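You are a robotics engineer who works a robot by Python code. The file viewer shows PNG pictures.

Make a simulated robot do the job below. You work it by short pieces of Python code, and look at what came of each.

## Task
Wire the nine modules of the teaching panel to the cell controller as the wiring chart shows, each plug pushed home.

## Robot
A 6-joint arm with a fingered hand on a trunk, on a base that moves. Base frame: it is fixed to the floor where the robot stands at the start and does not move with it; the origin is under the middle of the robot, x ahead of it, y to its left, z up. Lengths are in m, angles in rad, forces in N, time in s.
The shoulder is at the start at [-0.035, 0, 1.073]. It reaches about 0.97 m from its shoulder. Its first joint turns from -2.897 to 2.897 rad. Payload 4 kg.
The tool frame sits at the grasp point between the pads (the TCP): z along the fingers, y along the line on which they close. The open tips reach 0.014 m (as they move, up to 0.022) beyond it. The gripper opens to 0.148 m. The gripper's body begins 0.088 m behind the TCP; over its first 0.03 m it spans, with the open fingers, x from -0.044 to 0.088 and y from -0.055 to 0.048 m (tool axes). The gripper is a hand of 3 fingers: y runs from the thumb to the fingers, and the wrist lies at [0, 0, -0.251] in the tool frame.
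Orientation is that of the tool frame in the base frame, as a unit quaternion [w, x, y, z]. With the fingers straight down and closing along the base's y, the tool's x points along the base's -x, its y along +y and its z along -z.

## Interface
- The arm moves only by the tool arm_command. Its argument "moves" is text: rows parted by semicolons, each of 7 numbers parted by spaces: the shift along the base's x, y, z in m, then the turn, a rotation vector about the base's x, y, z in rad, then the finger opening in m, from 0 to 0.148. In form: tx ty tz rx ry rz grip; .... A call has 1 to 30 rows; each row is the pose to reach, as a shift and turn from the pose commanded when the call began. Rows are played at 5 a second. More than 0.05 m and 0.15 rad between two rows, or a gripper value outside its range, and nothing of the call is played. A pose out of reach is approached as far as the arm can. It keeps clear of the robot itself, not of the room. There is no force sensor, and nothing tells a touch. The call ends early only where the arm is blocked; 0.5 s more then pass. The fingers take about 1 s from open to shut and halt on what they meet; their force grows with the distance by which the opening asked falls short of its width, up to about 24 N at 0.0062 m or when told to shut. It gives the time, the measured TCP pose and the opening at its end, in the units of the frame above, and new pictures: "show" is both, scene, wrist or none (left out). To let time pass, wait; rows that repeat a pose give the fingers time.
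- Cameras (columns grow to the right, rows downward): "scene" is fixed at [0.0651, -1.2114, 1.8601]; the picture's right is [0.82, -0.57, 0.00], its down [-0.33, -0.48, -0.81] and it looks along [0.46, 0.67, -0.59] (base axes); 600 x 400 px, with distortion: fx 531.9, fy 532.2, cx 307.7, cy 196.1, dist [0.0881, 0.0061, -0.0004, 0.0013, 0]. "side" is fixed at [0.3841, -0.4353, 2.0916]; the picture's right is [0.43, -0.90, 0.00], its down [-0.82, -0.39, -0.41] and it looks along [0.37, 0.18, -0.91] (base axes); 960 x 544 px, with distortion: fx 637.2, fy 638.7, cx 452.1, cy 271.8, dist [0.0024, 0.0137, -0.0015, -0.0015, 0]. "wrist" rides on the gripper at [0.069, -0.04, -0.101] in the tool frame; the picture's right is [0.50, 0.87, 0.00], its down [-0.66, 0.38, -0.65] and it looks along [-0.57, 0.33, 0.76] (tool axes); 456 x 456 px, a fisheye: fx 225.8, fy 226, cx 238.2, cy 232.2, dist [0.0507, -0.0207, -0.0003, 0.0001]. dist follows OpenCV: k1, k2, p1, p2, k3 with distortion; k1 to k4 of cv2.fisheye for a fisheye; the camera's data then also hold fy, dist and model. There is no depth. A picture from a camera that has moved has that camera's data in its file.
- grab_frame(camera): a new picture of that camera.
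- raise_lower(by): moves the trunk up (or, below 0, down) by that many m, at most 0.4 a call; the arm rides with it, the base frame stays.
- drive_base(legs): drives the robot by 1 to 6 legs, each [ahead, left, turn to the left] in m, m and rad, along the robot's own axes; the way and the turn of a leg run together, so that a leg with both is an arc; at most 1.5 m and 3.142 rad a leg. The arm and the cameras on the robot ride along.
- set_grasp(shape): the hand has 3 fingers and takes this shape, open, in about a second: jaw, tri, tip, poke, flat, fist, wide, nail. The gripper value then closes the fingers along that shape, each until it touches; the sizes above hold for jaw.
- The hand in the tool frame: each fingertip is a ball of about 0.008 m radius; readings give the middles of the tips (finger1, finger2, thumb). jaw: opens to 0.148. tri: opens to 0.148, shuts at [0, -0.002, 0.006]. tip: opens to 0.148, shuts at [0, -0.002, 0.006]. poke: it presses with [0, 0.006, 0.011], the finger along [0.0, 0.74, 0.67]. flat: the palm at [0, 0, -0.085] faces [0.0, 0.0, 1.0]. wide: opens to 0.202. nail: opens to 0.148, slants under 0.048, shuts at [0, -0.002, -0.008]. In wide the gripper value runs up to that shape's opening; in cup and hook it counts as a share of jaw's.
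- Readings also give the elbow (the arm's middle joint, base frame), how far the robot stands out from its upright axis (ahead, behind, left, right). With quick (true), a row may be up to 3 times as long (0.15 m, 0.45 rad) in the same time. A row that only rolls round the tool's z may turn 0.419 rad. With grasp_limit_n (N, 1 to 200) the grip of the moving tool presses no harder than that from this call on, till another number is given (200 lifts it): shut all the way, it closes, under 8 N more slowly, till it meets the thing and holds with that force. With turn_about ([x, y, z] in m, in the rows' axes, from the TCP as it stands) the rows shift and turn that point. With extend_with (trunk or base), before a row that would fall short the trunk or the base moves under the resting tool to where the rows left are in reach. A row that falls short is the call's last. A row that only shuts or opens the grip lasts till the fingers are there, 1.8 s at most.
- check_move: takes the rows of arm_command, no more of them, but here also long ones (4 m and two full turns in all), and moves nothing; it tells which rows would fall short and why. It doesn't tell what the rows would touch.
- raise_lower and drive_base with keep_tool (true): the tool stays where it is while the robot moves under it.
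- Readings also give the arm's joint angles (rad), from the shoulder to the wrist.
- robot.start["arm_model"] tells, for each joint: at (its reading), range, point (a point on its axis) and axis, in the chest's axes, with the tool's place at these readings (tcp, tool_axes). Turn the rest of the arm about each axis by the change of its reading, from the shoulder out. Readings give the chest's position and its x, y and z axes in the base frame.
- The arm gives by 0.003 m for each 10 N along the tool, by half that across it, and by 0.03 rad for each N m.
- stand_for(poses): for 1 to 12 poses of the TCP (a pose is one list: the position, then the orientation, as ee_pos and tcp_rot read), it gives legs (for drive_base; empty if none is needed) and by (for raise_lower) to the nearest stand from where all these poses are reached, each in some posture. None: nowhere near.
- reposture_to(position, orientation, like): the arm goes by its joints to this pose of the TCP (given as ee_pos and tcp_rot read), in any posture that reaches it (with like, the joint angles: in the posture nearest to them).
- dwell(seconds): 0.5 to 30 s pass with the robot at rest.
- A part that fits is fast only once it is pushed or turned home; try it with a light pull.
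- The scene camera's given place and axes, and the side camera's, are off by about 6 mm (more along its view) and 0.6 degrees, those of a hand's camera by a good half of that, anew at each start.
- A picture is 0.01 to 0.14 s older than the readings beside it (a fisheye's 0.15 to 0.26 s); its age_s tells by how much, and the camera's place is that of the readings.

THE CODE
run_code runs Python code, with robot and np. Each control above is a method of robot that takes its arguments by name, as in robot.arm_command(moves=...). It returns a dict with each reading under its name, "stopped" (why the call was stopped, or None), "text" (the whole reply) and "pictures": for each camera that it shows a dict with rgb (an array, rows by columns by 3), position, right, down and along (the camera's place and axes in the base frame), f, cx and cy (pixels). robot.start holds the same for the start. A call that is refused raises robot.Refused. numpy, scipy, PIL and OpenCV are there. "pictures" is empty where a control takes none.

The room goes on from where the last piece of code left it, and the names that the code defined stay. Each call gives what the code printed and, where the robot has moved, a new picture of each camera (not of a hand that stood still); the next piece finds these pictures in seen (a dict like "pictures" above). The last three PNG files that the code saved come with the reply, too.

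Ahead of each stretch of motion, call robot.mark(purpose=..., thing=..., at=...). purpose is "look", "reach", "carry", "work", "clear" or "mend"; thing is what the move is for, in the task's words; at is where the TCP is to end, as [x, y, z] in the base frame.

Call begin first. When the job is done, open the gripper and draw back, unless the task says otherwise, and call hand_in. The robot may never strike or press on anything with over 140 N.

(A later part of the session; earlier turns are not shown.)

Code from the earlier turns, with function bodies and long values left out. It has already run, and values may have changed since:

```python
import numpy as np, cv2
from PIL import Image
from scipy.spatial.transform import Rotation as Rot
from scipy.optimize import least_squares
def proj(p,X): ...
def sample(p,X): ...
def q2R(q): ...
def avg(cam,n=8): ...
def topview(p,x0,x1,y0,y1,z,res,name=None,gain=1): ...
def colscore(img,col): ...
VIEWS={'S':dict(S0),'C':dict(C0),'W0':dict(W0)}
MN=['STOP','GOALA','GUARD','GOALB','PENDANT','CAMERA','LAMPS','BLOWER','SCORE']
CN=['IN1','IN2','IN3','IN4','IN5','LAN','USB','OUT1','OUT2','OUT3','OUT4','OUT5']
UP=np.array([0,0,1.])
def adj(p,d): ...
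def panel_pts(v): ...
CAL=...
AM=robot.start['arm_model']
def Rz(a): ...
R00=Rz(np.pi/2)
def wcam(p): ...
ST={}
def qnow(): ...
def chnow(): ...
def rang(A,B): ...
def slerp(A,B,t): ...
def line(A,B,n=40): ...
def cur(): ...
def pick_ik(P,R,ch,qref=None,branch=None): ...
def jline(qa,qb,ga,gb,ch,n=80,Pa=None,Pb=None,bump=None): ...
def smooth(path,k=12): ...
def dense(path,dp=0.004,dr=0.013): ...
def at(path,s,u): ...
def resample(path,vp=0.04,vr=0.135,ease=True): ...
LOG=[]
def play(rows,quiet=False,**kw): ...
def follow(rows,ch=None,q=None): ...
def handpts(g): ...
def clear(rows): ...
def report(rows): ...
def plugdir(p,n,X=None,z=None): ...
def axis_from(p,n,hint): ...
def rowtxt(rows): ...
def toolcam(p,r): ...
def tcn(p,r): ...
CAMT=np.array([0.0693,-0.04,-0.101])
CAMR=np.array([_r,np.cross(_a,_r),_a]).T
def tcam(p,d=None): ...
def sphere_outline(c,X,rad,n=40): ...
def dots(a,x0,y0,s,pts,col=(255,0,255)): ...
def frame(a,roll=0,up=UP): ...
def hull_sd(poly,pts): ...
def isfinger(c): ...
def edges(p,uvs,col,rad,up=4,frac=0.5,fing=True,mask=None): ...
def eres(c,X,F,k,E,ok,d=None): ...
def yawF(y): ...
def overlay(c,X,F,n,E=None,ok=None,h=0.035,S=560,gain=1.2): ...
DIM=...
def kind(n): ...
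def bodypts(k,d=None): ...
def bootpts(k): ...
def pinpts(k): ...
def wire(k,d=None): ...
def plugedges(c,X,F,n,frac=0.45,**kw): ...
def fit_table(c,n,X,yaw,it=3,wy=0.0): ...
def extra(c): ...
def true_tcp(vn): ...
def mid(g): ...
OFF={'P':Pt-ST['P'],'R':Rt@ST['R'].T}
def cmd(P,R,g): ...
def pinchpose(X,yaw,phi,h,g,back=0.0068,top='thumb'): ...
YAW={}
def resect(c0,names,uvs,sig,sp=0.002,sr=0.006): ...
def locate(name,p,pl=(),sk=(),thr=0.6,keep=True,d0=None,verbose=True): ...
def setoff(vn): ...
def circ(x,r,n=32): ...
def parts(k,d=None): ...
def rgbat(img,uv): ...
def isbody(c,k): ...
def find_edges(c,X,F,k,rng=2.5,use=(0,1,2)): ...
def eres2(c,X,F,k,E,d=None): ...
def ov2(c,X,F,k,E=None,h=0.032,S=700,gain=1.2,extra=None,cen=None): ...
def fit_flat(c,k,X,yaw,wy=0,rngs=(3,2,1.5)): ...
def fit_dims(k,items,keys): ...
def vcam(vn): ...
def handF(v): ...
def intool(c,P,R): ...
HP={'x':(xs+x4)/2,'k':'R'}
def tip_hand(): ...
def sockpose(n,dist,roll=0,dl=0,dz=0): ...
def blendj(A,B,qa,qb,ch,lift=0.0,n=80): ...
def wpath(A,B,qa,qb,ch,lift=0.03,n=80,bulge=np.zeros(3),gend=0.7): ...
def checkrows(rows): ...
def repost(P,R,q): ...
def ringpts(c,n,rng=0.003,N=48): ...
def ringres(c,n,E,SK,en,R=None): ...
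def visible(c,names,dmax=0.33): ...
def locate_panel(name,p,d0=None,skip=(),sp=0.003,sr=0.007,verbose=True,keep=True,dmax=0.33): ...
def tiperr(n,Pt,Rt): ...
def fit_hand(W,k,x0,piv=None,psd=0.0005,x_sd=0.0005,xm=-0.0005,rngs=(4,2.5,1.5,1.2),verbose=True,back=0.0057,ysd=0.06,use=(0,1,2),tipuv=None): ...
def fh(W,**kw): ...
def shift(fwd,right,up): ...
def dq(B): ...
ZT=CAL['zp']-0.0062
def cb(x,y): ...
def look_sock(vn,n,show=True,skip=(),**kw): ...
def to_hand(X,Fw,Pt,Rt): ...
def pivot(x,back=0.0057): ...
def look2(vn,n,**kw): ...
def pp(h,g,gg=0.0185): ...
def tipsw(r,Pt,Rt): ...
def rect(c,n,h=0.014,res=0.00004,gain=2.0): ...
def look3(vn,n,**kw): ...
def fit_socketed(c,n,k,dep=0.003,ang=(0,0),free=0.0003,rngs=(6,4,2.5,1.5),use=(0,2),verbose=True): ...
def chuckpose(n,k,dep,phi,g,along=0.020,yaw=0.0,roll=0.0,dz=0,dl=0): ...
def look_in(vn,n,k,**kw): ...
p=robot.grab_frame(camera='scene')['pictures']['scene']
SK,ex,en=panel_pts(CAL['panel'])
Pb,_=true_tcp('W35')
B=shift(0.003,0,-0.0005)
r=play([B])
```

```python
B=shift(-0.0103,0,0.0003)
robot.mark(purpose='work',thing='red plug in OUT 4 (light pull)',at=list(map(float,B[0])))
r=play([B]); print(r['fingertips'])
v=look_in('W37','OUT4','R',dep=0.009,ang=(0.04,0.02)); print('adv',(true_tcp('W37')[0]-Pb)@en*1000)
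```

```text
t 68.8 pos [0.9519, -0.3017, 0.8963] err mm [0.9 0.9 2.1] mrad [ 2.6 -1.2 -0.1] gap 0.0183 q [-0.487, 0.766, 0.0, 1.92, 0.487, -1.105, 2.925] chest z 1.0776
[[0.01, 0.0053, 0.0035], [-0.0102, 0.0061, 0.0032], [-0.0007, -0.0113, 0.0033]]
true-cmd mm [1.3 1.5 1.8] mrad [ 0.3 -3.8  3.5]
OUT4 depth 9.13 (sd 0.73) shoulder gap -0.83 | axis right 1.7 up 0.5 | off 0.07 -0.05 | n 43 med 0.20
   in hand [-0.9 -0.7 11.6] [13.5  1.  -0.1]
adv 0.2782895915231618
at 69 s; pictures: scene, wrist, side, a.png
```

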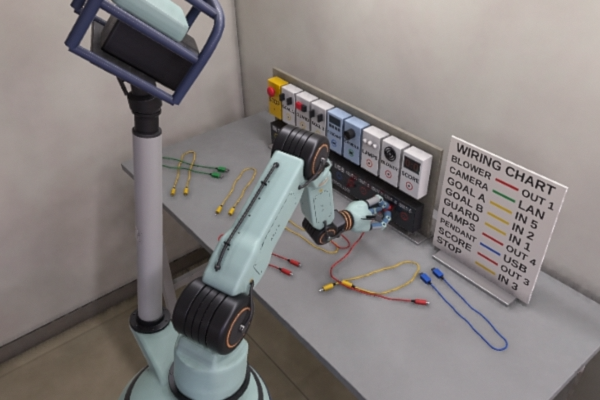

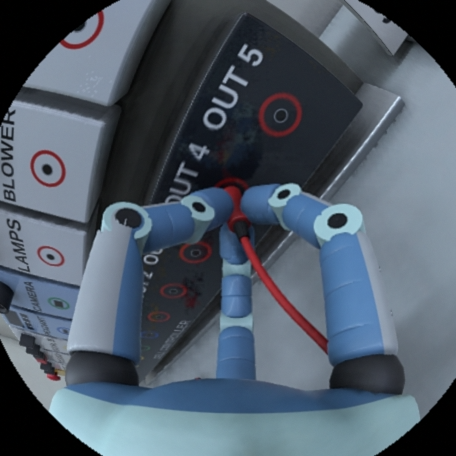

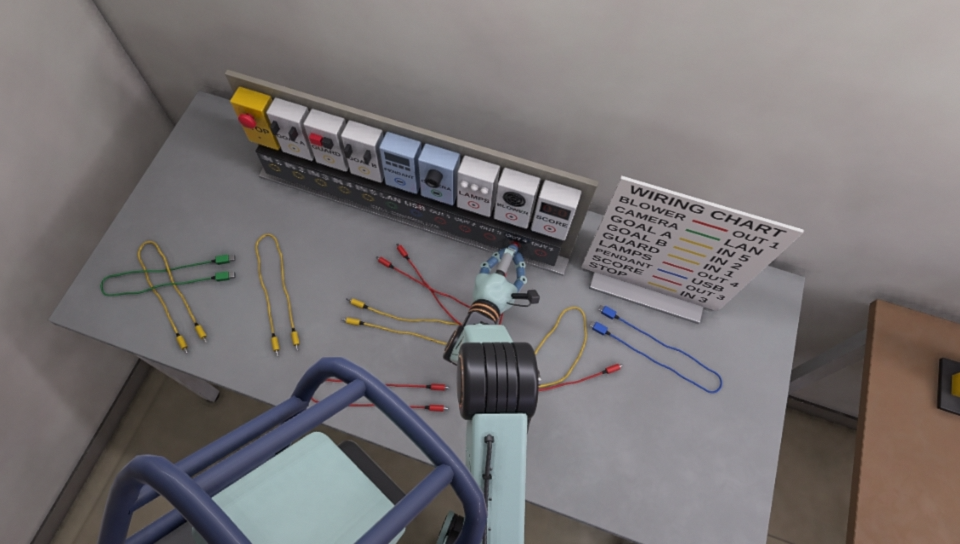

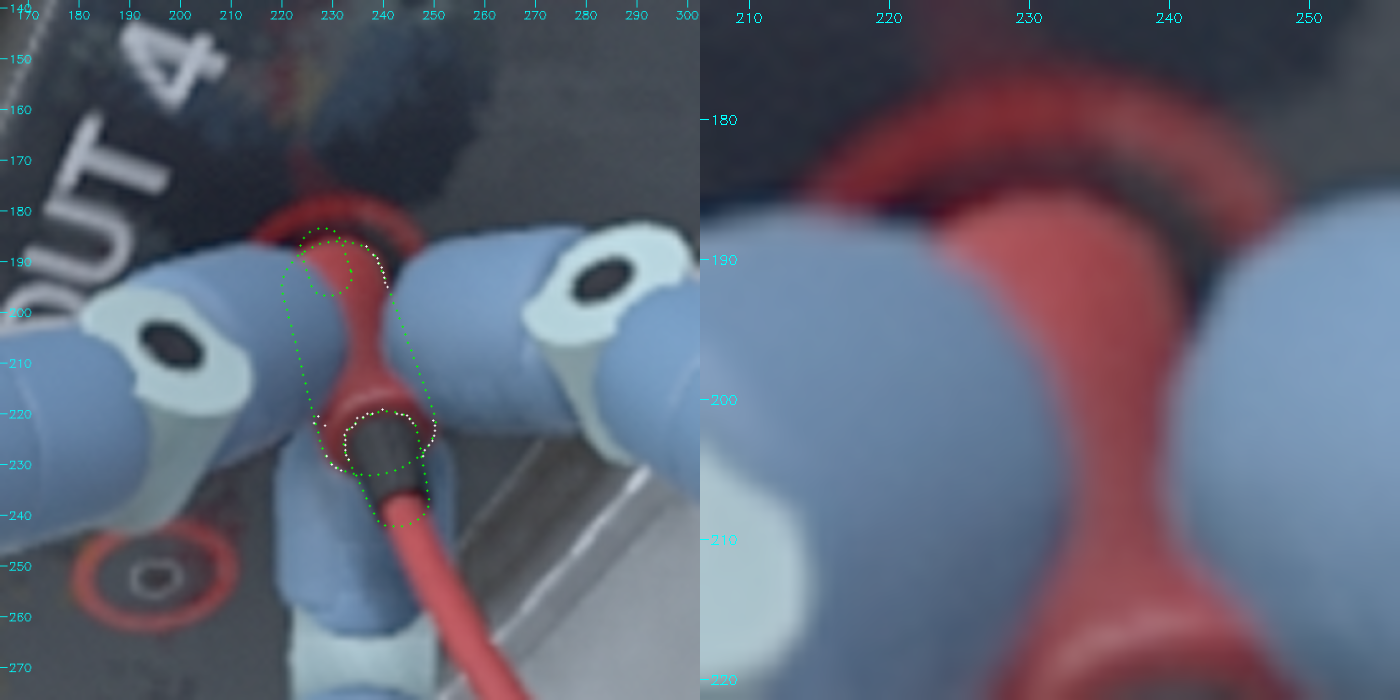

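```python
print(AM['range'])
for i,(P,R,g,r) in enumerate(LOG):
    z=R[:,2]; 
    print(i,'t%.1f'%r['time'],np.round(P,3),'hd %.0f el %.0f'%(np.degrees(np.arctan2(z[1],z[0])),-np.degrees(np.arcsin(z[2]))),'thumbup %.2f'%(-R[2,1]),'g %.4f'%g,r['shape'],(np.array(r['fingertips'])*1000).round(0).astype(int).tolist(),np.round(r['joint angles'][4:],1))
```

```text
[[-2.86234, 2.86234], [-1.46608, 2.05949], [0.0, 0.0], [0.03491, 2.56563], [-2.86234, 2.86234], [-2.00713, 2.00713], [-3.00197, 3.00197]]
0 t11.5 [ 0.755 -0.571  0.88 ] hd 51 el 33 thumbup 0.84 g 0.0300 jaw [[20, 12, 6], [-18, 11, 6], [0, -23, 6]] [1.6 1.1 0.3]
1 t13.2 [ 0.773 -0.555  0.841] hd 51 el 35 thumbup 0.82 g 0.0260 jaw [[17, 10, 6], [-18, 10, 6], [0, -21, 6]] [1.7 1.  0.2]
2 t14.6 [ 0.773 -0.553  0.838] hd 51 el 35 thumbup 0.82 g 0.0120 jaw [[10, 1, 3], [-10, 2, 3], [-1, -4, 0]] [1.7 1.  0.2]
3 t15.8 [ 0.773 -0.553  0.873] hd 51 el 35 thumbup 0.82 g 0.0120 jaw [[10, 2, 3], [-10, 2, 3], [-1, -4, 0]] [1.6 1.  0.3]
4 t18.1 [ 0.934 -0.306  0.901] hd 4 el 38 thumbup 0.79 g 0.0120 jaw [[10, 2, 3], [-12, 2, 2], [0, -4, 0]] [1.3 0.  1.5]
5 t20.4 [ 0.934 -0.306  0.901] hd 4 el 38 thumbup 0.79 g 0.0120 jaw [[10, 2, 3], [-12, 2, 2], [0, -4, 0]] [ 0.8 -0.5  2.5]
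6 t22.0 [ 0.943 -0.302  0.903] hd 2 el 41 thumbup 0.75 g 0.0120 jaw [[10, 2, 3], [-9, 1, 3], [0, -6, 1]] [ 1.1 -0.4  2.4]
7 t22.9 [ 0.945 -0.302  0.899] hd 2 el 41 thumbup 0.75 g 0.0120 jaw [[10, 1, 3], [-9, 1, 3], [0, -3, 0]] [ 1.1 -0.4  2.4]
8 t25.7 [ 0.932 -0.303  0.859] hd 15 el 35 thumbup 0.82 g 0.0300 jaw [[20, 11, 6], [-19, 11, 7], [-1, -23, 5]] [ 0.3 -0.6  2.9]
9 t27.1 [ 0.945 -0.301  0.836] hd 15 el 35 thumbup 0.82 g 0.0240 jaw [[17, 9, 5], [-17, 9, 4], [1, -20, 6]] [ 0.2 -0.6  3. ]
10 t32.4 [ 0.944 -0.301  0.835] hd 15 el 35 thumbup 0.82 g 0.0080 jaw [[13, 7, 4], [-12, 6, 4], [0, -13, 4]] [ 0.2 -0.6  3. ]
11 t34.9 [ 0.936 -0.303  0.906] hd -2 el 37 thumbup 0.80 g 0.0080 jaw [[13, 7, 4], [-12, 6, 4], [0, -13, 4]] [ 1.  -0.6  2.5]
12 t35.9 [ 0.947 -0.302  0.901] hd -2 el 37 thumbup 0.80 g 0.0080 jaw [[13, 7, 4], [-12, 6, 4], [0, -13, 4]] [ 1.  -0.6  2.5]
13 t39.2 [ 0.956 -0.302  0.902] hd -2 el 37 thumbup 0.80 g 0.0080 jaw [[10, 4, 2], [-8, 6, 2], [1, -12, 4]] [ 1.  -0.5  2.5]
14 t41.8 [ 0.895 -0.329  0.892] hd 15 el 38 thumbup 0.79 g 0.0900 jaw [[45, 26, 6], [-44, 26, 6], [0, -52, 6]] [ 0.2 -0.5  3. ]
15 t44.6 [ 0.918 -0.326  0.866] hd 15 el 38 thumbup 0.78 g 0.0240 nail [[20, 12, -8], [-20, 12, -8], [0, -33, -4]] [ 0.2 -0.5  2.9]
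16 t45.8 [ 0.895 -0.328  0.882] hd 15 el 38 thumbup 0.78 g 0.0600 nail [[33, 19, -1], [-34, 19, -1], [1, -38, -1]] [ 0.3 -0.5  2.9]
17 t49.3 [ 0.943 -0.321  0.837] hd 16 el 35 thumbup 0.82 g 0.0220 tri [[13, 7, 3], [-12, 6, 3], [0, -18, 4]] [ 0.1 -0.6  3. ]
18 t51.7 [ 0.942 -0.322  0.846] hd 13 el 38 thumbup 0.79 g 0.0185 tri [[14, 8, 5], [-12, 9, 6], [0, -16, 6]] [ 0.3 -0.5  2.9]
19 t52.7 [ 0.944 -0.32   0.834] hd 13 el 38 thumbup 0.79 g 0.0185 tri [[15, 7, 6], [-15, 7, 5], [-1, -17, 6]] [ 0.3 -0.5  2.9]
20 t53.3 [ 0.944 -0.32   0.83 ] hd 13 el 38 thumbup 0.79 g 0.0185 tri [[14, 5, 5], [-16, 5, 4], [-1, -17, 6]] [ 0.3 -0.5  2.9]
21 t54.1 [ 0.944 -0.32   0.83 ] hd 13 el 38 thumbup 0.79 g 0.0120 tri [[11, 2, 4], [-12, 1, 3], [0, -9, 4]] [ 0.3 -0.5  2.9]
22 t56.2 [ 0.936 -0.304  0.899] hd 3 el 38 thumbup 0.79 g 0.0120 tri [[12, 3, 3], [-13, 4, 4], [0, -9, 4]] [ 0.9 -0.5  2.5]
23 t57.1 [ 0.945 -0.303  0.901] hd 3 el 38 thumbup 0.79 g 0.0120 tri [[12, 3, 3], [-13, 4, 4], [0, -7, 3]] [ 0.9 -0.5  2.5]
24 t58.1 [ 0.95  -0.302  0.9  ] hd 3 el 38 thumbup 0.79 g 0.0120 tri [[11, 4, 4], [-12, 4, 4], [0, -8, 2]] [ 0.9 -0.5  2.5]
25 t58.8 [ 0.952 -0.302  0.901] hd 3 el 38 thumbup 0.79 g 0.0120 tri [[10, 4, 4], [-12, 4, 4], [0, -7, 2]] [ 0.9 -0.5  2.5]
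26 t59.5 [ 0.955 -0.302  0.899] hd 3 el 38 thumbup 0.79 g 0.0120 tri [[10, 4, 4], [-12, 4, 3], [-1, -6, 0]] [ 0.9 -0.5  2.5]
27 t60.2 [ 0.958 -0.302  0.899] hd 3 el 38 thumbup 0.79 g 0.0120 tri [[11, 5, 4], [-12, 5, 3], [0, -6, 2]] [ 0.9 -0.5  2.5]
28 t60.9 [ 0.948 -0.303  0.9  ] hd 3 el 38 thumbup 0.79 g 0.0120 tri [[10, 3, 4], [-13, 4, 4], [0, -8, 3]] [ 0.9 -0.5  2.5]
29 t61.8 [ 0.957 -0.302  0.9  ] hd 3 el 38 thumbup 0.79 g 0.0120 tri [[11, 3, 3], [-11, 5, 4], [0, -5, 2]] [ 0.9 -0.5  2.5]
30 t62.5 [ 0.953 -0.303  0.899] hd 3 el 38 thumbup 0.79 g 0.0280 tri [[13, 6, 4], [-15, 6, 4], [0, -11, 2]] [ 0.9 -0.5  2.5]
31 t64.8 [ 0.945 -0.303  0.892] hd 3 el 13 thumbup 0.97 g 0.0340 tri [[22, 13, 6], [-22, 11, 6], [0, -26, 5]] [ 0.5 -1.1  2.9]
32 t66.3 [ 0.945 -0.303  0.892] hd 3 el 13 thumbup 0.97 g 0.0000 tri [[10, 5, 3], [-10, 5, 3], [1, -12, 2]] [ 0.5 -1.1  2.9]
33 t67.2 [ 0.954 -0.302  0.894] hd 3 el 13 thumbup 0.97 g 0.0000 tri [[10, 5, 4], [-10, 6, 3], [0, -11, 3]] [ 0.5 -1.1  2.9]
34 t67.8 [ 0.958 -0.302  0.894] hd 3 el 13 thumbup 0.97 g 0.0000 tri [[10, 5, 4], [-10, 6, 3], [0, -11, 3]] [ 0.5 -1.1  2.9]
35 t68.3 [ 0.961 -0.302  0.894] hd 3 el 13 thumbup 0.97 g 0.0000 tri [[10, 5, 4], [-10, 6, 3], [0, -10, 2]] [ 0.5 -1.1  2.9]
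36 t68.8 [ 0.951 -0.303  0.894] hd 3 el 13 thumbup 0.97 g 0.0000 tri [[10, 5, 4], [-10, 6, 3], [-1, -11, 3]] [ 0.5 -1.1  2.9]
at 69 s; pictures: none, as the robot has not moved
```

```python
DIM['R']['pl']=0.0090
S=adj(avg('side',8),CAL['S']); C=adj(avg('scene',8),CAL['C'])
print({k:(np.round(CAL[k],4).tolist(),round(np.degrees(YAW[k]),1)) for k in YAW})
def remeasure(names,cams,upd=True,show='m.png'):
    ims=[]
    for n in names:
        X=np.array(CAL[n],float); y=YAW[n]; k=n[0]
        for rng in (3,2,1.5):
            Es=[find_edges(c,X,yawF(y),k,rng) for c in cams]
            s=least_squares(lambda v:np.concatenate([eres2(c,np.r_[v[:2],X[2]],yawF(v[2]),k,E) for c,E in zip(cams,Es)]+[[(v[2]-y)*0.5]]),[X[0],X[1],y],loss='cauchy',f_scale=0.4,x_scale=[1e-3,1e-3,.05])
            X[:2]=s.x[:2]; y=s.x[2]
        print(n,np.round(X,4),'yaw %.1f'%np.degrees(y),'moved mm',np.round((X-CAL[n])[:2]*1000,1),'deg %.1f'%np.degrees(y-YAW[n]),'n',[len(E) for E in Es],'med %.2f'%np.median(np.abs(s.fun)))
        if upd: CAL[n]=X; YAW[n]=y
        ims.append(np.vstack([ov2(c,X,yawF(y),k,None,S=260,h=0.035) for c in cams]))
    if show: Image.fromarray(np.hstack(ims)).save(show)
remeasure(['R1a','R1b','Y3a','Y3b','R2a','R2b'],[S],upd=False)
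a=topview(S,0.42,1.02,-0.85,0.45,0.823,0.001,'t.png',gain=1.2)
```

```text
{'Y1a': ([0.5407, 0.2218, 0.8271], np.float64(-118.1)), 'Y1b': ([0.5048, 0.2433, 0.8271], np.float64(-119.9)), 'Ga': ([0.6987, 0.2738, 0.8272], np.float64(-56.5)), 'Gb': ([0.6649, 0.2513, 0.8277], np.float64(-60.1)), 'Y2a': ([0.6138, 0.0363, 0.8271], np.float64(-138.7)), 'Y2b': ([0.5856, 0.0673, 0.8271], np.float64(-138.7)), 'Y3a': ([0.7368, -0.0439, 0.8272], np.float64(90.0)), 'Y3b': ([0.6974, -0.055, 0.8271], np.float64(101.5)), 'R1a': ([0.8875, -0.0728, 0.8271], np.float64(60.0)), 'R1b': ([0.8471, -0.0499, 0.8272], np.float64(80.7)), 'R2a': ([0.6488, -0.2767, 0.8272], np.float64(-69.6)), 'R2b': ([0.6099, -0.2925, 0.8272], np.float64(-69.6)), 'Y4a': ([0.6404, -0.4607, 0.8271], np.float64(-175.2)), 'Y4b': ([0.6433, -0.5026, 0.8271], np.float64(-175.5)), 'R3a': ([0.8101, -0.572, 0.8272], np.float64(51.4)), 'R3b': ([0.951, -0.298, 0.8271], np.float64(51.0)), 'Ba': ([0.9494, -0.5341, 0.8268], np.float64(83.0)), 'Bb': ([0.9076, -0.5295, 0.8271], np.float64(83.0))}
R1a [ 0.8872 -0.0732  0.8271] yaw 60.6 moved mm [-0.3 -0.3] deg 0.6 n [50] med 0.12
R1b [ 0.8471 -0.05    0.8272] yaw 82.0 moved mm [ 0.1 -0.1] deg 1.3 n [56] med 0.14
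Y3a [ 0.7361 -0.0444  0.8272] yaw 93.1 moved mm [-0.7 -0.5] deg 3.1 n [59] med 0.22
Y3b [ 0.6967 -0.0556  0.8271] yaw 101.4 moved mm [-0.7 -0.7] deg -0.1 n [57] med 0.22
R2a [ 0.6489 -0.276   0.8272] yaw -66.3 moved mm [0.1 0.8] deg 3.3 n [62] med 0.15
R2b [ 0.6101 -0.293   0.8272] yaw -67.7 moved mm [ 0.1 -0.4] deg 1.9 n [66] med 0.14
at 69 s; pictures: m.png, t.png
```

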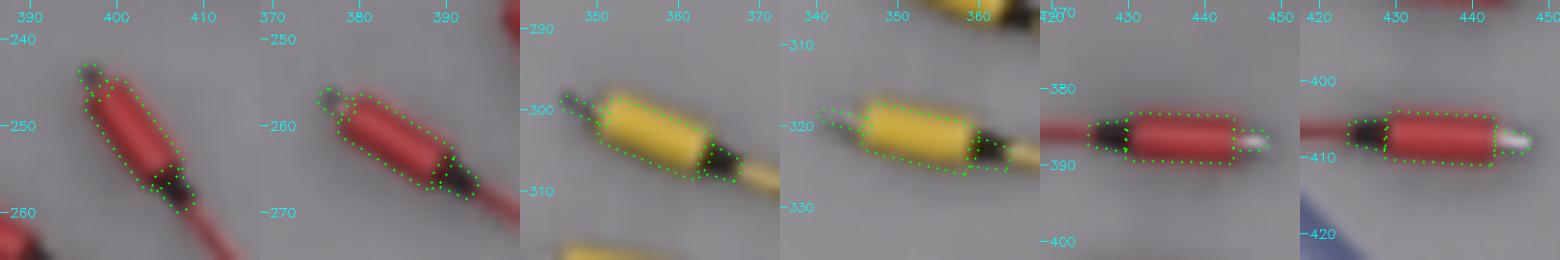

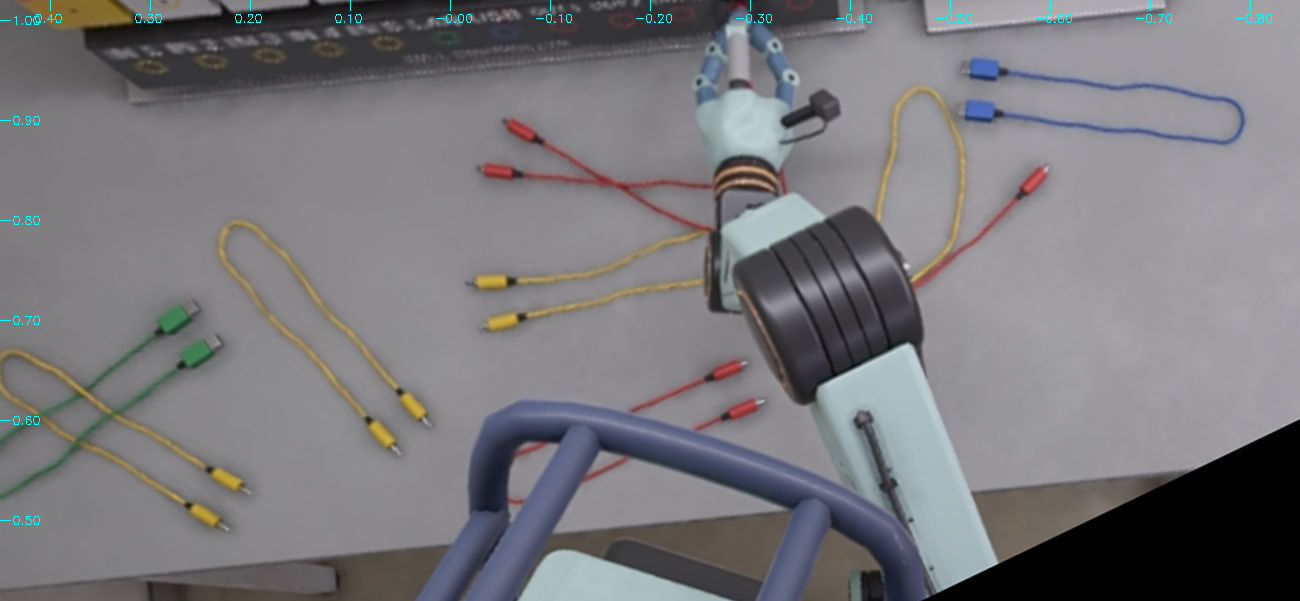

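```python
ims=[]
X=np.array([0.836,-0.172,0.825])
for vn,p in VIEWS.items():
    if vn[0]=='W':
        c=vcam(vn); u=proj(c,X)[0]
        if np.hypot(u[0]-238,u[1]-232)<215: print(vn,np.round(u),round(np.linalg.norm(X-c['position']),2))
S0=[k for k in VIEWS if k[0] in 'SC']; print(S0)
for c in (S,adj(VIEWS[[k for k in S0 if k[0]=='S'][0]],CAL['S']),adj(VIEWS[[k for k in S0 if k[0]=='C'][0]],CAL['C'])):
    ims.append(topview(c,0.70,0.93,-0.40,-0.0,0.824,0.0005,None,gain=1.2))
Image.fromarray(np.vstack(ims)).save('t.png')
```

```text
W0 [ 85. 210.] 0.84
W1 [279. 198.] 0.65
W2 [133. 155.] 0.51
W3 [110. 164.] 0.48
W4 [108. 162.] 0.48
W5 [122. 163.] 0.48
W6 [143. 267.] 0.35
W7 [266. 365.] 0.26
W8 [279. 366.] 0.26
W9 [278. 369.] 0.26
W11 [218. 365.] 0.25
W12 [206. 384.] 0.24
W13 [203. 385.] 0.24
W14 [282. 372.] 0.26
W15 [285. 381.] 0.26
W16 [292. 388.] 0.26
W17 [208. 348.] 0.27
W18 [194. 380.] 0.26
W19 [208. 380.] 0.26
W20 [202. 386.] 0.25
W21 [199. 387.] 0.25
W22 [197. 389.] 0.25
W23 [267. 367.] 0.26
W24 [274. 373.] 0.26
W25 [275. 375.] 0.26
W26 [276. 375.] 0.26
W27 [277. 377.] 0.26
W28 [277. 378.] 0.26
W29 [275. 378.] 0.26
W30 [277. 379.] 0.26
W31 [276. 380.] 0.26
W32 [251. 419.] 0.24
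W33 [249. 421.] 0.24
W34 [251. 424.] 0.24
W35 [252. 426.] 0.24
W36 [252. 427.] 0.24
W37 [252. 426.] 0.24
['S', 'C']
at 69 s; pictures: t.png
```

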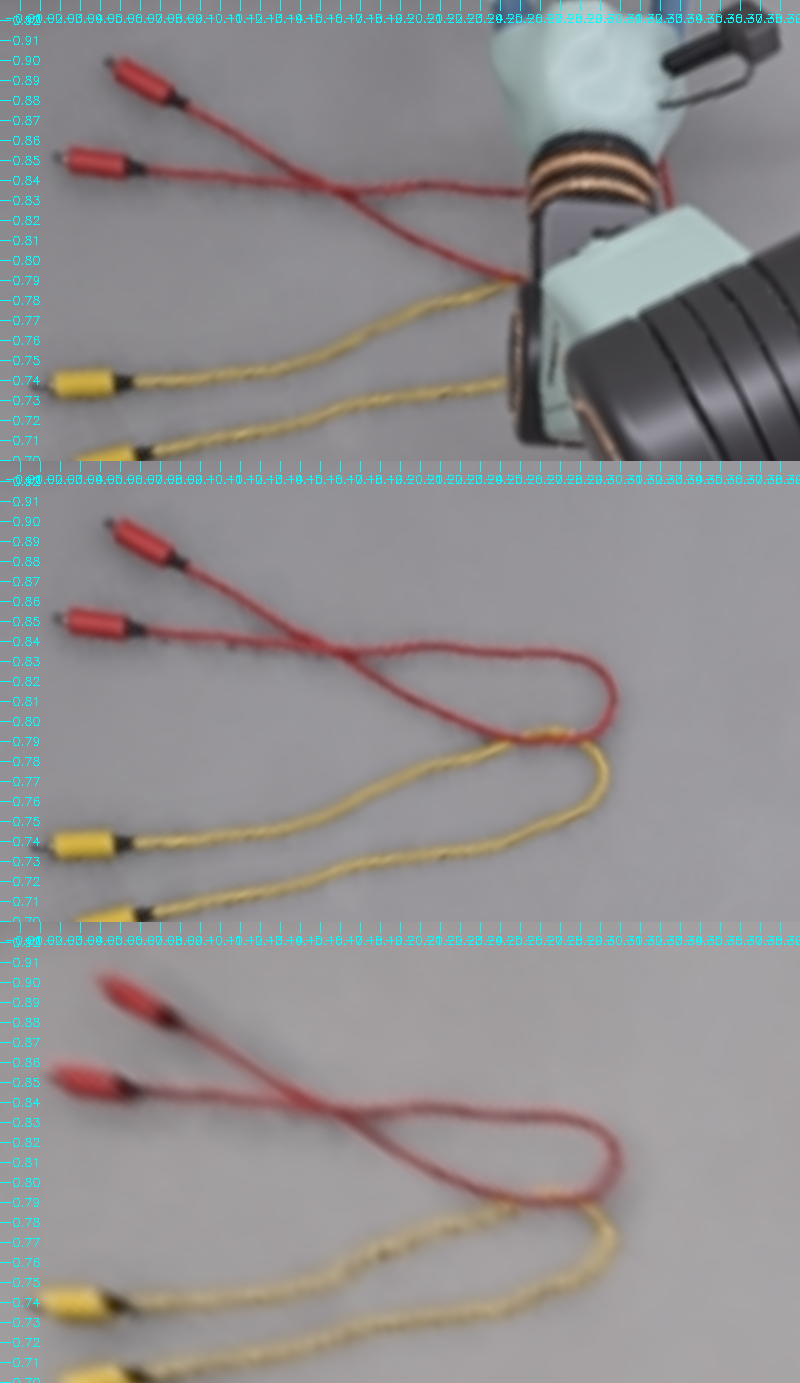

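```python
S00=adj(VIEWS['S'],CAL['S']); C00=adj(VIEWS['C'],CAL['C'])
def cordx(c,y,x0,z,col='r',w=0.008):
    xs=np.arange(x0-w,x0+w,0.0002); X=np.stack([xs,np.full_like(xs,y),np.full_like(xs,z)],-1)[None]
    s=colscore(sample(c,X),col)[0]; s=np.maximum(s-(s.min()+0.5*(s.max()-s.min())),0); return (s*xs).sum()/s.sum()
for nm,pts in (('a',[(-0.10,0.872),(-0.115,0.863),(-0.13,0.853),(-0.20,0.812),(-0.215,0.804),(-0.23,0.798)]),('b',[(-0.085,0.843),(-0.10,0.841),(-0.115,0.839),(-0.13,0.838),(-0.20,0.836),(-0.215,0.837),(-0.23,0.836),(-0.25,0.834)])):
    for y,x0 in pts:
        zs=np.arange(0.818,0.834,0.001); d=[cordx(S00,y,x0,z)-cordx(C00,y,x0,z) for z in zs]
        print(nm,y,np.round(np.array(d)*1000,1))
ims=[topview(vcam(v),0.79,0.89,-0.23,-0.11,0.824,0.0003,None,gain=1.3) for v in ('W6','W11','W17','W2')]
Image.fromarray(np.hstack(ims)).save('t.png')
```

```text
a -0.1 [ 0.6  0.5  0.5  0.4  0.3  0.2  0.2  0.1  0.  -0.  -0.1 -0.1 -0.3 -0.5 -0.7 -0.8 -1. ]
a -0.115 [ 1.3  1.2  1.1  1.   0.9  0.8  0.7  0.6  0.5  0.5  0.3  0.2  0.1  0.  -0.1 -0.2 -0.2]
a -0.13 [ 5.6  5.4  5.1  4.7  4.2  3.6  2.8  1.7  0.9  0.6  0.4  0.2 -0.  -0.2 -0.4 -0.5 -0.6]
a -0.2 [-0.1 -0.1 -0.2 -0.3 -0.4 -0.5 -0.5 -0.6 -0.8 -0.9 -1.  -1.1 -1.3 -1.5 -1.7 -2.  -2.3]
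a -0.215 [ 0.4  0.4  0.4  0.4  0.4  0.4  0.3  0.3  0.3  0.3  0.3  0.2  0.2  0.2  0.1  0.  -0. ]
a -0.23 [0.  0.  0.  0.  0.  0.1 0.1 0.2 0.3 0.3 0.5 0.6 0.6 0.7 0.7 0.8 0.8]
b -0.085 [-2.  -1.8 -1.6 -1.4 -1.2 -0.9 -0.5 -0.2  0.   0.3  0.5  0.9  1.3  1.6  1.8  2.   2.3]
b -0.1 [-2.3 -2.3 -2.2 -2.  -1.8 -1.5 -1.2 -0.8 -0.2  0.4  0.8  1.   1.3  1.7  2.1  2.4  2.6]
b -0.115 [-1.9 -1.9 -1.9 -1.9 -1.7 -1.4 -1.1 -0.9 -0.7 -0.5 -0.1  0.2  0.6  0.9  1.1  1.4  1.9]
b -0.13 [-2.4 -2.4 -2.4 -2.3 -2.2 -2.  -1.9 -1.5 -1.  -0.5 -0.2  0.1  0.5  0.9  1.4  1.7  2. ]
b -0.2 [-2.7 -2.5 -2.1 -1.6 -1.  -0.5 -0.   0.5  1.   1.6  2.2  2.5  2.7  2.9  2.9  3.   2.9]
b -0.215 [-1.6 -1.3 -1.  -0.7 -0.3  0.   0.5  0.8  1.2  1.5  1.8  2.3  2.7  3.   3.1  3.1  3.1]
b -0.23 [-1.3 -1.1 -0.8 -0.5 -0.2  0.1  0.4  0.5  0.8  1.1  1.4  1.7  2.   2.3  2.5  2.7  2.8]
b -0.25 [-1.5 -1.1 -0.6 -0.1  0.2  0.6  0.9  1.3  1.6  2.   2.3  2.5  2.7  2.9  3.1  3.1  3.1]
at 69 s; pictures: t.png
```

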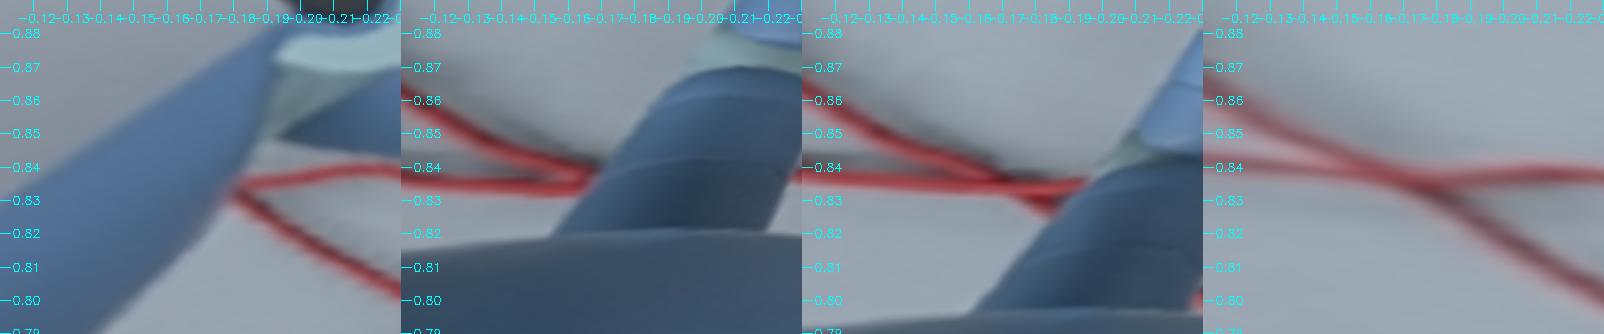

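```python
src='''
R00_0=Rz(np.pi/2); CAMT0=CAMT.copy() if 'CAMT0' not in globals() else CAMT0; CAMR0=CAMR.copy() if 'CAMR0' not in globals() else CAMR0
VR=np.eye(3) if 'VR' not in globals() else VR
def settop(top):
    global VR,R00,CAMT,CAMR
    V=Rz(2*np.pi/3) if top=='f1' else np.eye(3)
    ST['R']=ST['R']@VR.T@V; VR=V; R00=R00_0@V; CAMT=V.T@CAMT0; CAMR=V.T@CAMR0
def rdR(r): return q2R(r['tcp_rot'])@VR
def setcmd(r): ST['P']=np.array(r['ee_pos'],float); ST['R']=rdR(r); ST['r']=r
def tips(r=None): return np.round(np.array((r or ST['r'])['fingertips'])@VR*1000,1).tolist()
def play(rows,quiet=False,**kw):
    for i in range(0,len(rows),30):
        part=rows[i:i+30]; r=robot.arm_command(moves=rowtxt(part),**kw)
        ST['P'],ST['R'],ST['g']=part[-1][0].copy(),part[-1][1].copy(),part[-1][2]; ST['r']=r
        dP=np.array(r['ee_pos'])-ST['P']; dR=Rot.from_matrix(rdR(r)@ST['R'].T).as_rotvec()
        LOG.append((ST['P'].copy(),ST['R'].copy(),ST['g'],{k:v for k,v in r.items() if k!='pictures'}))
        if not quiet: print('t',r['time'],'err',np.round(dP*1000,1),np.round(dR*1000),'gap',r['finger_gap'],'tips',tips(r),'q',np.round(r['joint angles'],2).tolist())
        if r['stopped'] or np.linalg.norm(dP)>0.015:
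            print('STOPPED',r['text']); raise RuntimeError('stopped')
    return r
def handpts(g):
    r=g/2+0.008; L=[]
    for a in (30,150,270):
        u=np.array([np.cos(np.radians(a)),np.sin(np.radians(a)),0]); Z=np.array([0,0,1.])
        L+=[(u*r+Z*0.006,0.008),(u*(r*0.6+0.026)-Z*0.022,0.010),(u*(r*0.3+0.042)-Z*0.05,0.012),(u*0.036-Z*0.09,0.017)]
    L+=[(np.array([0,0,-0.115]),0.048),(np.array([0,0,-0.175]),0.055),(np.array([0,0,-0.251]),0.065),(CAMT*1.05,0.022)]
    return np.array([l[0] for l in L]),np.array([l[1] for l in L])
def route(ws,k=25,vp=0.04,vr=0.135):
    p=[ws[0]]
    for a,b in zip(ws[:-1],ws[1:]): p+=line(a,b,30)[1:]
    return resample(smooth(dense(p),k),vp,vr)
def mark(purpose,thing,P): robot.mark(purpose=purpose,thing=thing,at=[round(float(v),4) for v in P])
def cmdcam(W):
    t=tcam(W); o=dict(W); R=OFF['R']@ST['R']; o['position']=ST['P']+OFF['P']+R@t['position']
    for q in ('right','down','along'): o[q]=R@t[q]
    return o
def wpic(n=2):
    robot.grab_frame(camera='wrist'); return avg('wrist',n)
def fit_rel(c,k,X,yaw,zsd=0.0015,rngs=(8,5,3,2,1.5),use=(0,1,2)):
    x=np.r_[X,yaw]; z0=X[2]
    for rng in rngs:
        E=find_edges(c,x[:3],yawF(x[3]),k,rng,use=use)
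        def f(v):
            q=eres2(c,v[:3],yawF(v[3]),k,E)/(0.5 if rng<4 else 1.5); return np.r_[np.sign(q)*np.sqrt(np.log1p(q*q))*0.7,(v[2]-z0)/zsd,(v[3]-yaw)/0.1]
        s=least_squares(f,x,x_scale=[1e-3]*3+[.03]); x=s.x
    sd=np.sqrt(np.diag(np.linalg.inv(s.jac.T@s.jac)))
    return x[:3],x[3],E,sd,np.median(np.abs(eres2(c,x[:3],yawF(x[3]),k,E)))
'''
open('lib16.py','w').write(src); exec(src)
remeasure(['R1a','R1b'],[S],show=None)
A0=cur(); opn=(A0[0],A0[1],0.034)
settop('f1')
A=(ST['P'].copy(),ST['R'].copy(),0.034)
OFF['P']=np.array([0.0005,0.001,0.0015]); OFF['R']=np.eye(3)
PH=np.radians(38)
H=pinchpose(CAL['R1b'],YAW['R1b'],PH,0.030,0.0185)
W1=(A[0]-en*0.022+UP*0.034,A[1],0.034)
rows=route([A,W1,(H[0]+UP*0.035-np.array([0.0,0.012,0]),H[1],0.0185),H],k=30)
Q=report(rows); print(np.round(Q[::3],2)); print(checkrows(rows))
```

```text
R1a [ 0.8872 -0.0732  0.8271] yaw 60.6 moved mm [-0.3 -0.3] deg 0.6 n [50] med 0.12
R1b [ 0.8471 -0.05    0.8272] yaw 82.0 moved mm [ 0.1 -0.1] deg 1.3 n [56] med 0.14
rows 25 clear table/panel/chart/wall [0.021 0.015 0.129 0.702]
 margin 0.08 max dq [0.03 0.05 0.   0.06 0.16 0.07 0.09] end q [-0.5   0.82  0.    1.46 -1.71 -0.63  2.03]
[[-0.5   0.73  0.    1.97  0.5  -1.11  2.92]
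 [-0.49  0.73  0.    2.05  0.29 -1.28  2.77]
 [-0.44  0.79  0.    2.04  0.01 -1.39  2.54]
 [-0.39  0.82  0.    1.99 -0.29 -1.39  2.28]
 [-0.35  0.82  0.    1.92 -0.58 -1.28  2.07]
 [-0.34  0.79  0.    1.83 -0.86 -1.1   1.93]
 [-0.38  0.76  0.    1.71 -1.16 -0.89  1.9 ]
 [-0.45  0.74  0.    1.57 -1.54 -0.71  1.99]
 [-0.5   0.82  0.    1.46 -1.71 -0.63  2.03]]
every row is in reach
at 69 s; pictures: scene, wrist, side
```

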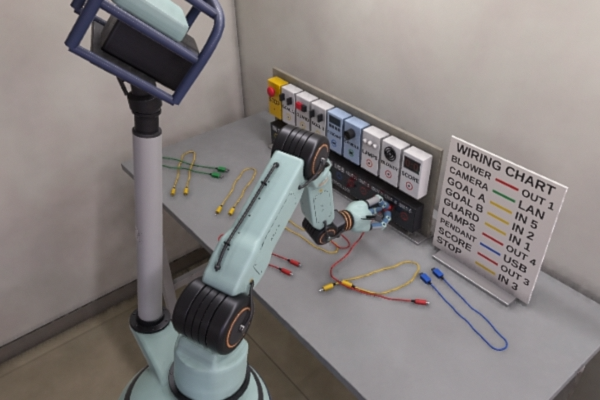

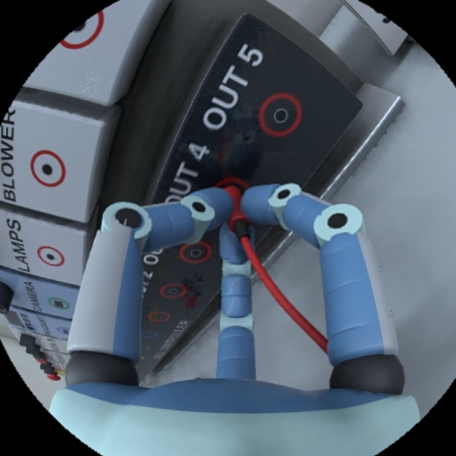

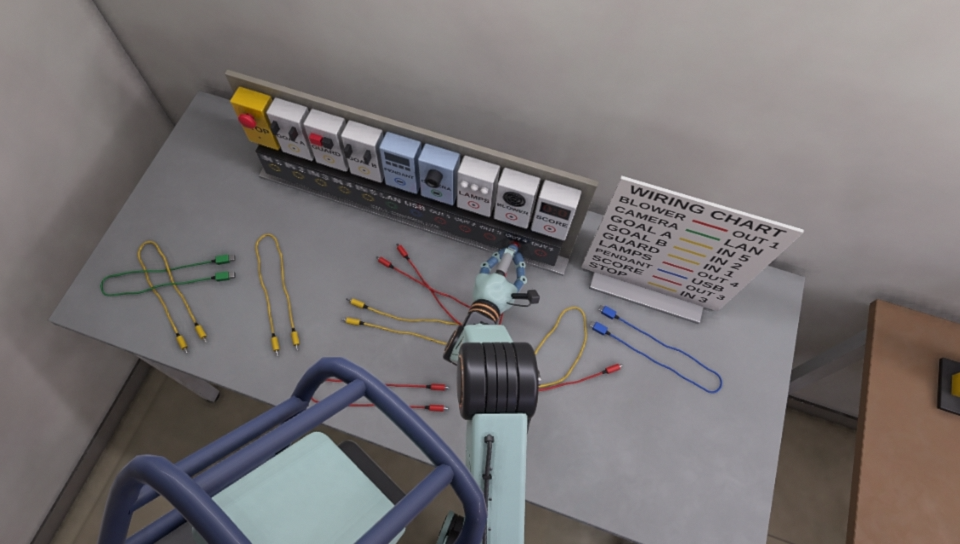

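```python
mark('clear','red plug in OUT 4',W1[0])
r=play([A]); 
mark('reach','red lead for SCORE - OUT 3',H[0])
r=play(rows)
W=wpic(); c=cmdcam(W)
X,y,E,sd,med=fit_rel(c,'R',CAL['R1b'],YAW['R1b']); print((X-CAL['R1b'])*1000,np.degrees(y),sd*1000,med,len(E))
c2=locate('W38',W,['R1a','R1b'],visible(wcam(W),CN+MN)); setoff('W38')
Image.fromarray(np.hstack([ov2(c,X,yawF(y),'R',E,S=600),ov2(c2,CAL['R1b'],yawF(YAW['R1b']),'R',None,S=600)])).save('a.png')
```

```text
t 70.0 err [2.4 1.4 2.8] [ 0. -4.  3.] gap 0.0344 tips [[0.7, -24.1, 5.6], [21.3, 12.2, 5.8], [-20.4, 12.6, 6.1]] q [-0.49, 0.77, 0.0, 1.92, 0.49, -1.1, 2.92]
t 75.5 err [1.7 0.9 2.1] [1. 3. 2.] gap 0.0197 tips [[-0.1, -18.2, 6.3], [16.1, 8.0, 6.7], [-15.3, 9.3, 5.9]] q [-0.5, 0.83, 0.0, 1.45, -1.72, -0.64, 2.05]
[-0.7531  1.1077 -1.6958] 81.73416440050046 [ 0.7301  0.5595  1.1781 11.3623] 0.18059304346388672 33
W38 d [-0.0008  0.0026 -0.0005 -0.0007 -0.     -0.0013] sd [0.0008 0.0007 0.0007 0.0038 0.0047 0.0017] {'R1a': [-0.0, 0.1], 'IN3': [0.0, -0.0], 'IN4': [0.0, -0.1], 'IN5': [-0.3, 0.4], 'USB': [0.1, -0.2]}
true-cmd mm [ 1.6 -1.1  2.8] mrad [1.5 2.2 2.2]
at 75 s; pictures: scene, wrist, side, a.png
```

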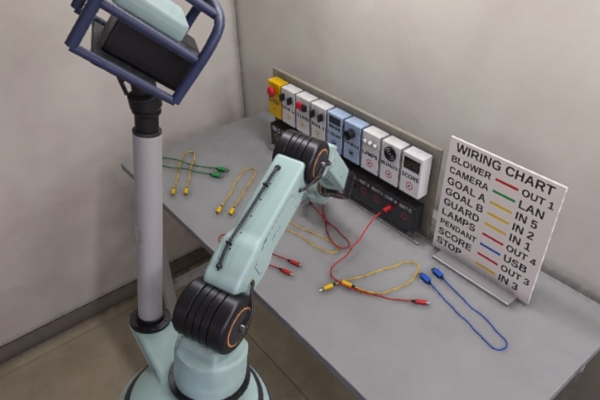

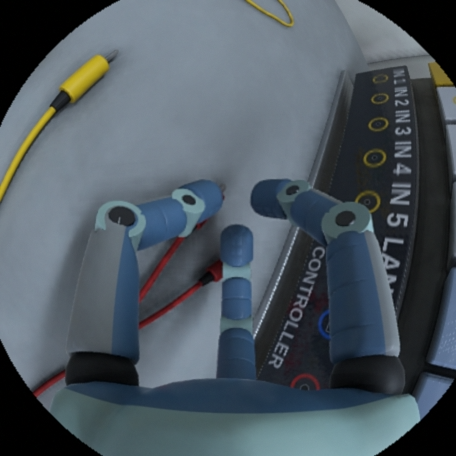

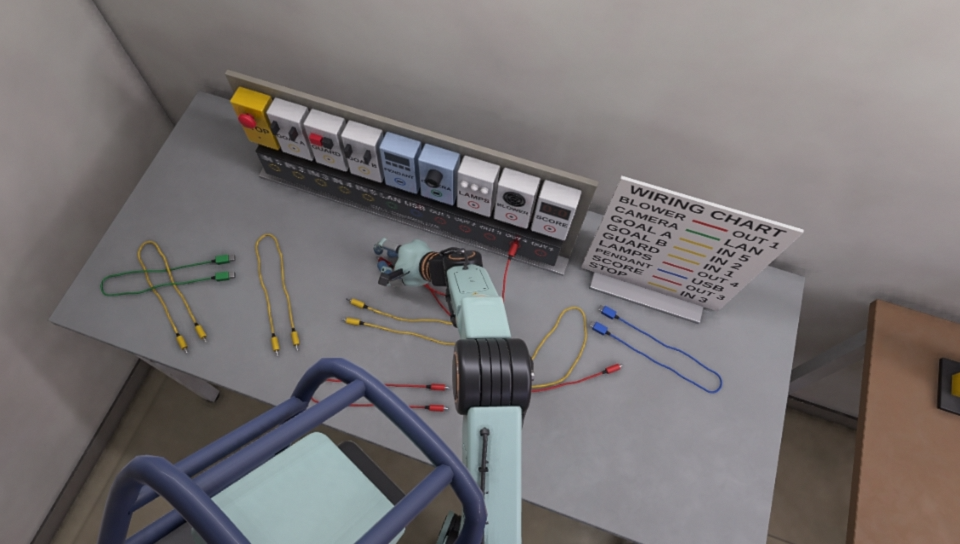

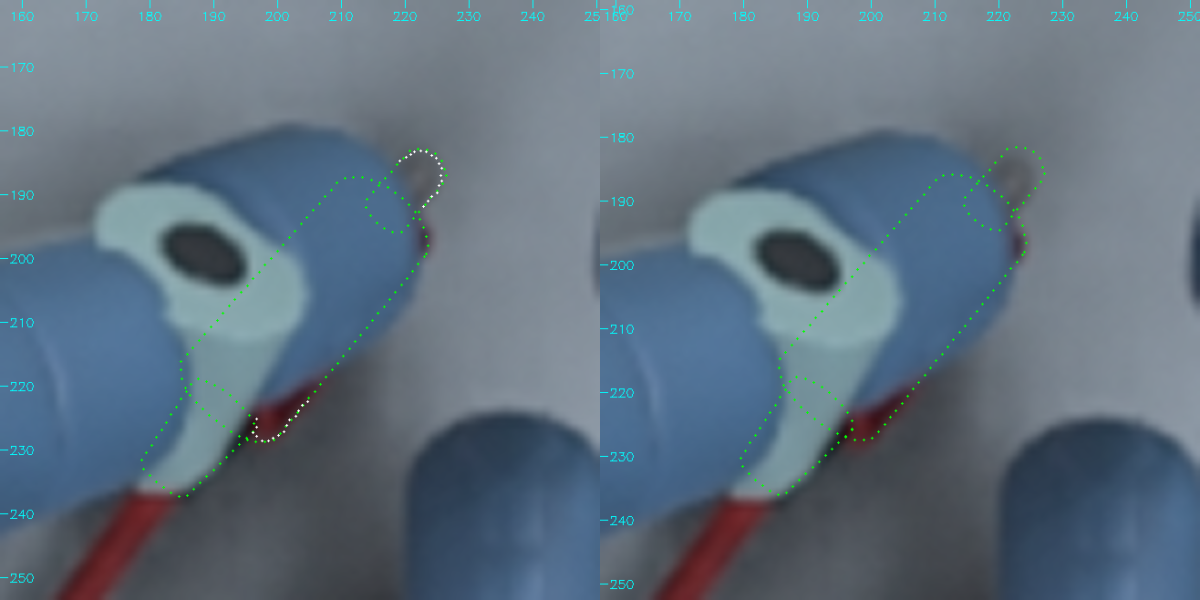

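```python
OFF['P']=np.array([0.0014,-0.0005,0.003]); 
G=pinchpose(CAL['R1b'],np.radians(81.9),PH,0.001,0.0185)
G1=(G[0]+UP*0.015,G[1],0.0185); G2=(G[0]+UP*0.006,G[1],0.0185)
mark('reach','red lead for SCORE - OUT 3',G[0])
r=play([G1,G2,G])
W=wpic(); c2=locate('W39',W,['R1a'],visible(wcam(W),CN+MN)); Pt,Rt=setoff('W39')
X,y,E,sd,med=fit_rel(c2,'R',CAL['R1b'],YAW['R1b'],zsd=0.0005,rngs=(4,3,2,1.5)); print((X-CAL['R1b'])*1000,np.degrees(y),sd*1000,med,len(E))
xh=to_hand(X,yawF(y),Pt,Rt); print('in hand',np.round(xh[:3]*1000,1),np.round(np.degrees(xh[3:]),1),'pivot',np.round(pivot(xh)*1000,1))
print('tips over table',[np.round((Pt+Rt@np.array(t)/1000)[2]-ZT,4) for t in tips()])
Image.fromarray(ov2(c2,X,yawF(y),'R',E,S=600,h=0.04)).save('a.png')
```

```text
t 76.6 err [-0.1  1.9  7.2] [9. 8. 9.] gap 0.0192 tips [[-0.1, -18.2, 6.3], [13.8, 6.3, 4.3], [-11.9, 6.8, 4.2]] q [-0.5, 0.88, 0.0, 1.43, -1.67, -0.64, 1.98]
W39 d [-0.0024 -0.0027 -0.0009 -0.0008 -0.0003  0.0168] sd [0.0008 0.0009 0.001  0.0049 0.0051 0.0024] {'R1a': [-0.1, -0.5], 'IN3': [-0.6, -0.3], 'IN4': [0.0, 0.1], 'IN5': [0.8, 0.9]}
true-cmd mm [-2.6  2.9  7.1] mrad [19.  11.8 -5.7]
[-3.7296  1.2282 -0.7311] 83.37060063823147 [0.2734 0.2017 0.3593 4.5429] 0.17792017688384476 125
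in hand [0.7 5.5 9.3] [37.1  1.9 -0.7] pivot [0.9 9.  4.8]
tips over table [np.float64(0.0263), np.float64(0.0078), np.float64(0.0078)]
at 77 s; pictures: scene, wrist, side, a.png
```

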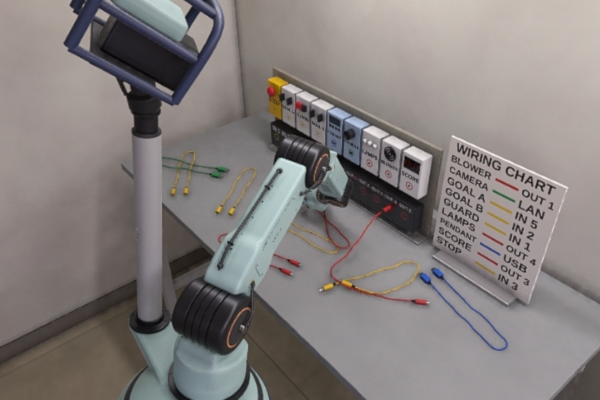

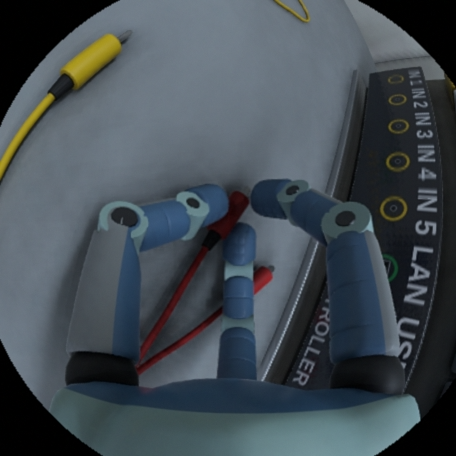

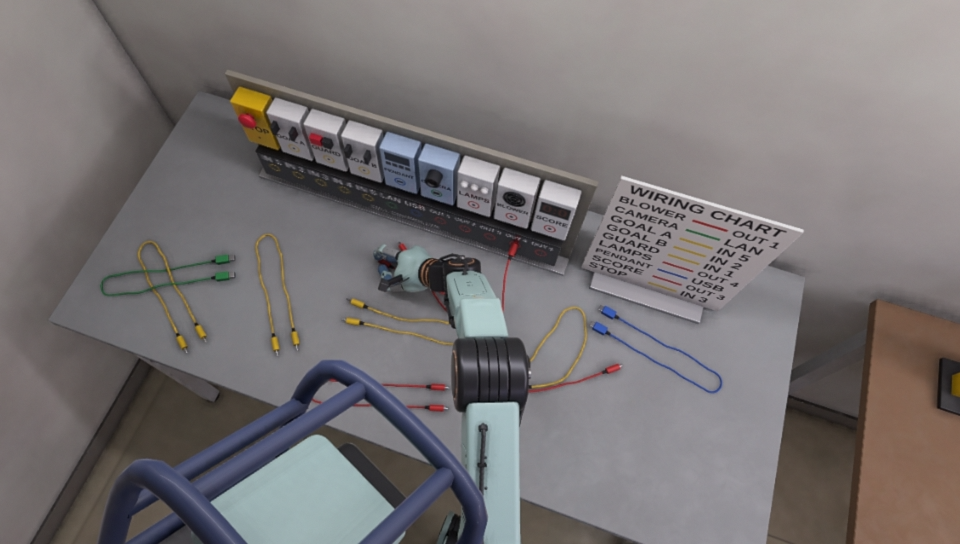

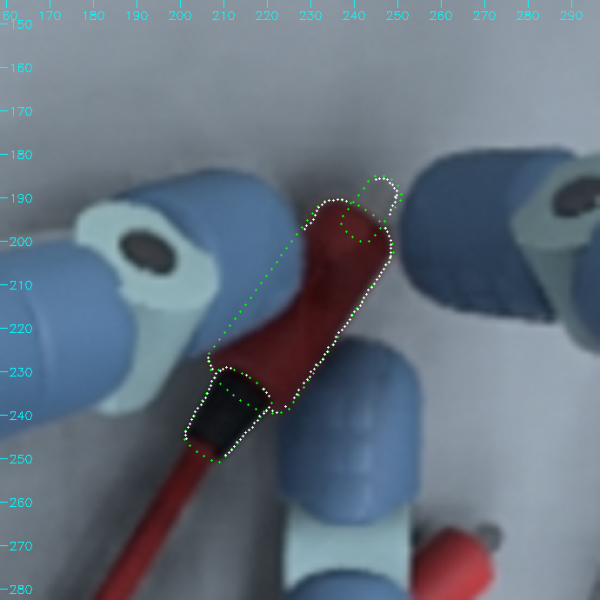

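```python
src='''
VN=[40]
def nv(): VN[0]+=1; return 'W%d'%VN[0]
def sethp(k,xh):
    HP.update(x=np.array(xh,float),k=k,xm=float(pivot(xh)[0]),y0=float(xh[4]),piv=pivot(xh))
def hfit(W,k,x0,pxm=None,zsd=0.0007):
    # plug on the table, fitted in the hand frame
    c=tcam(W); x=np.array(x0,float); x0=x.copy(); up=ST['R'].T@UP
    for rng in (4,2.5,1.5):
        E=find_edges(c,x[:3],handF(x[3:]),k,rng)
        def f(v):
            q=eres2(c,v[:3],handF(v[3:]),k,E)/0.5
            return np.r_[np.sign(q)*np.sqrt(np.log1p(q*q))*0.7,(v[:3]-x0[:3])@up/zsd,(v[3]-x0[3])/0.02,(v[4]-x0[4])/0.1,(v[5]-x0[5])/(0.001 if k in 'RY' else 0.03),0 if pxm is None else (pivot(v)[0]-pxm)/0.0005]
        x=least_squares(f,x,x_scale=[1e-3]*3+[.03]*3).x
    print('grip fit',np.round(x[:3]*1000,1),np.round(np.degrees(x[3:]),1),'pivot',np.round(pivot(x)*1000,1),'n',len(E),'med %.2f'%np.median(np.abs(eres2(c,x[:3],handF(x[3:]),k,E))))
    return x,E
def lowmid():
    t=np.array(tips())/1000; t=t[np.argsort(t[:,1])[1:]]; return t.mean(0)
OFF0=dict(P=np.array([0.0005,0.001,0.0015]),R=Rot.from_rotvec([0.0,-0.003,0.003]).as_matrix())
def presock(n,dist=0.012,roll=0,dz=0,dl=0):
    P,R=sockpose(n,dist,roll,dl,dz); return cmd(P,R,ST['g'])
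'''
open('lib17.py','w').write(src); exec(src)
sethp('R',xh)
keep=dict(OFF); OFF.update(OFF0); ST['g']=0.012
B=presock('OUT3'); A=cur(); L=(A[0]+UP*0.034,A[1],0.012)
rows=route([A,L,(B[0]-en*0.03+UP*0.008,B[1],0.012),B],k=30)
Q=report(rows); print(np.round(Q[::3],2)); ST['g']=0.0185; OFF.update(keep)
```

```text
rows 13 clear table/panel/chart/wall [0.008 0.019 0.188 0.703]
 margin 0.64 max dq [0.02 0.07 0.   0.1  0.32 0.07 0.21] end q [-0.57  0.61  0.    1.8   1.01 -0.53  0.35]
[[-0.5   0.85  0.    1.45 -1.67 -0.62  1.99]
 [-0.5   0.69  0.    1.72 -1.1  -0.44  1.66]
 [-0.54  0.59  0.    1.89 -0.17 -0.39  1.05]
 [-0.58  0.55  0.    1.92  0.66 -0.49  0.56]
 [-0.57  0.61  0.    1.8   1.01 -0.53  0.35]]
at 77 s; pictures: none, as the robot has not moved
```

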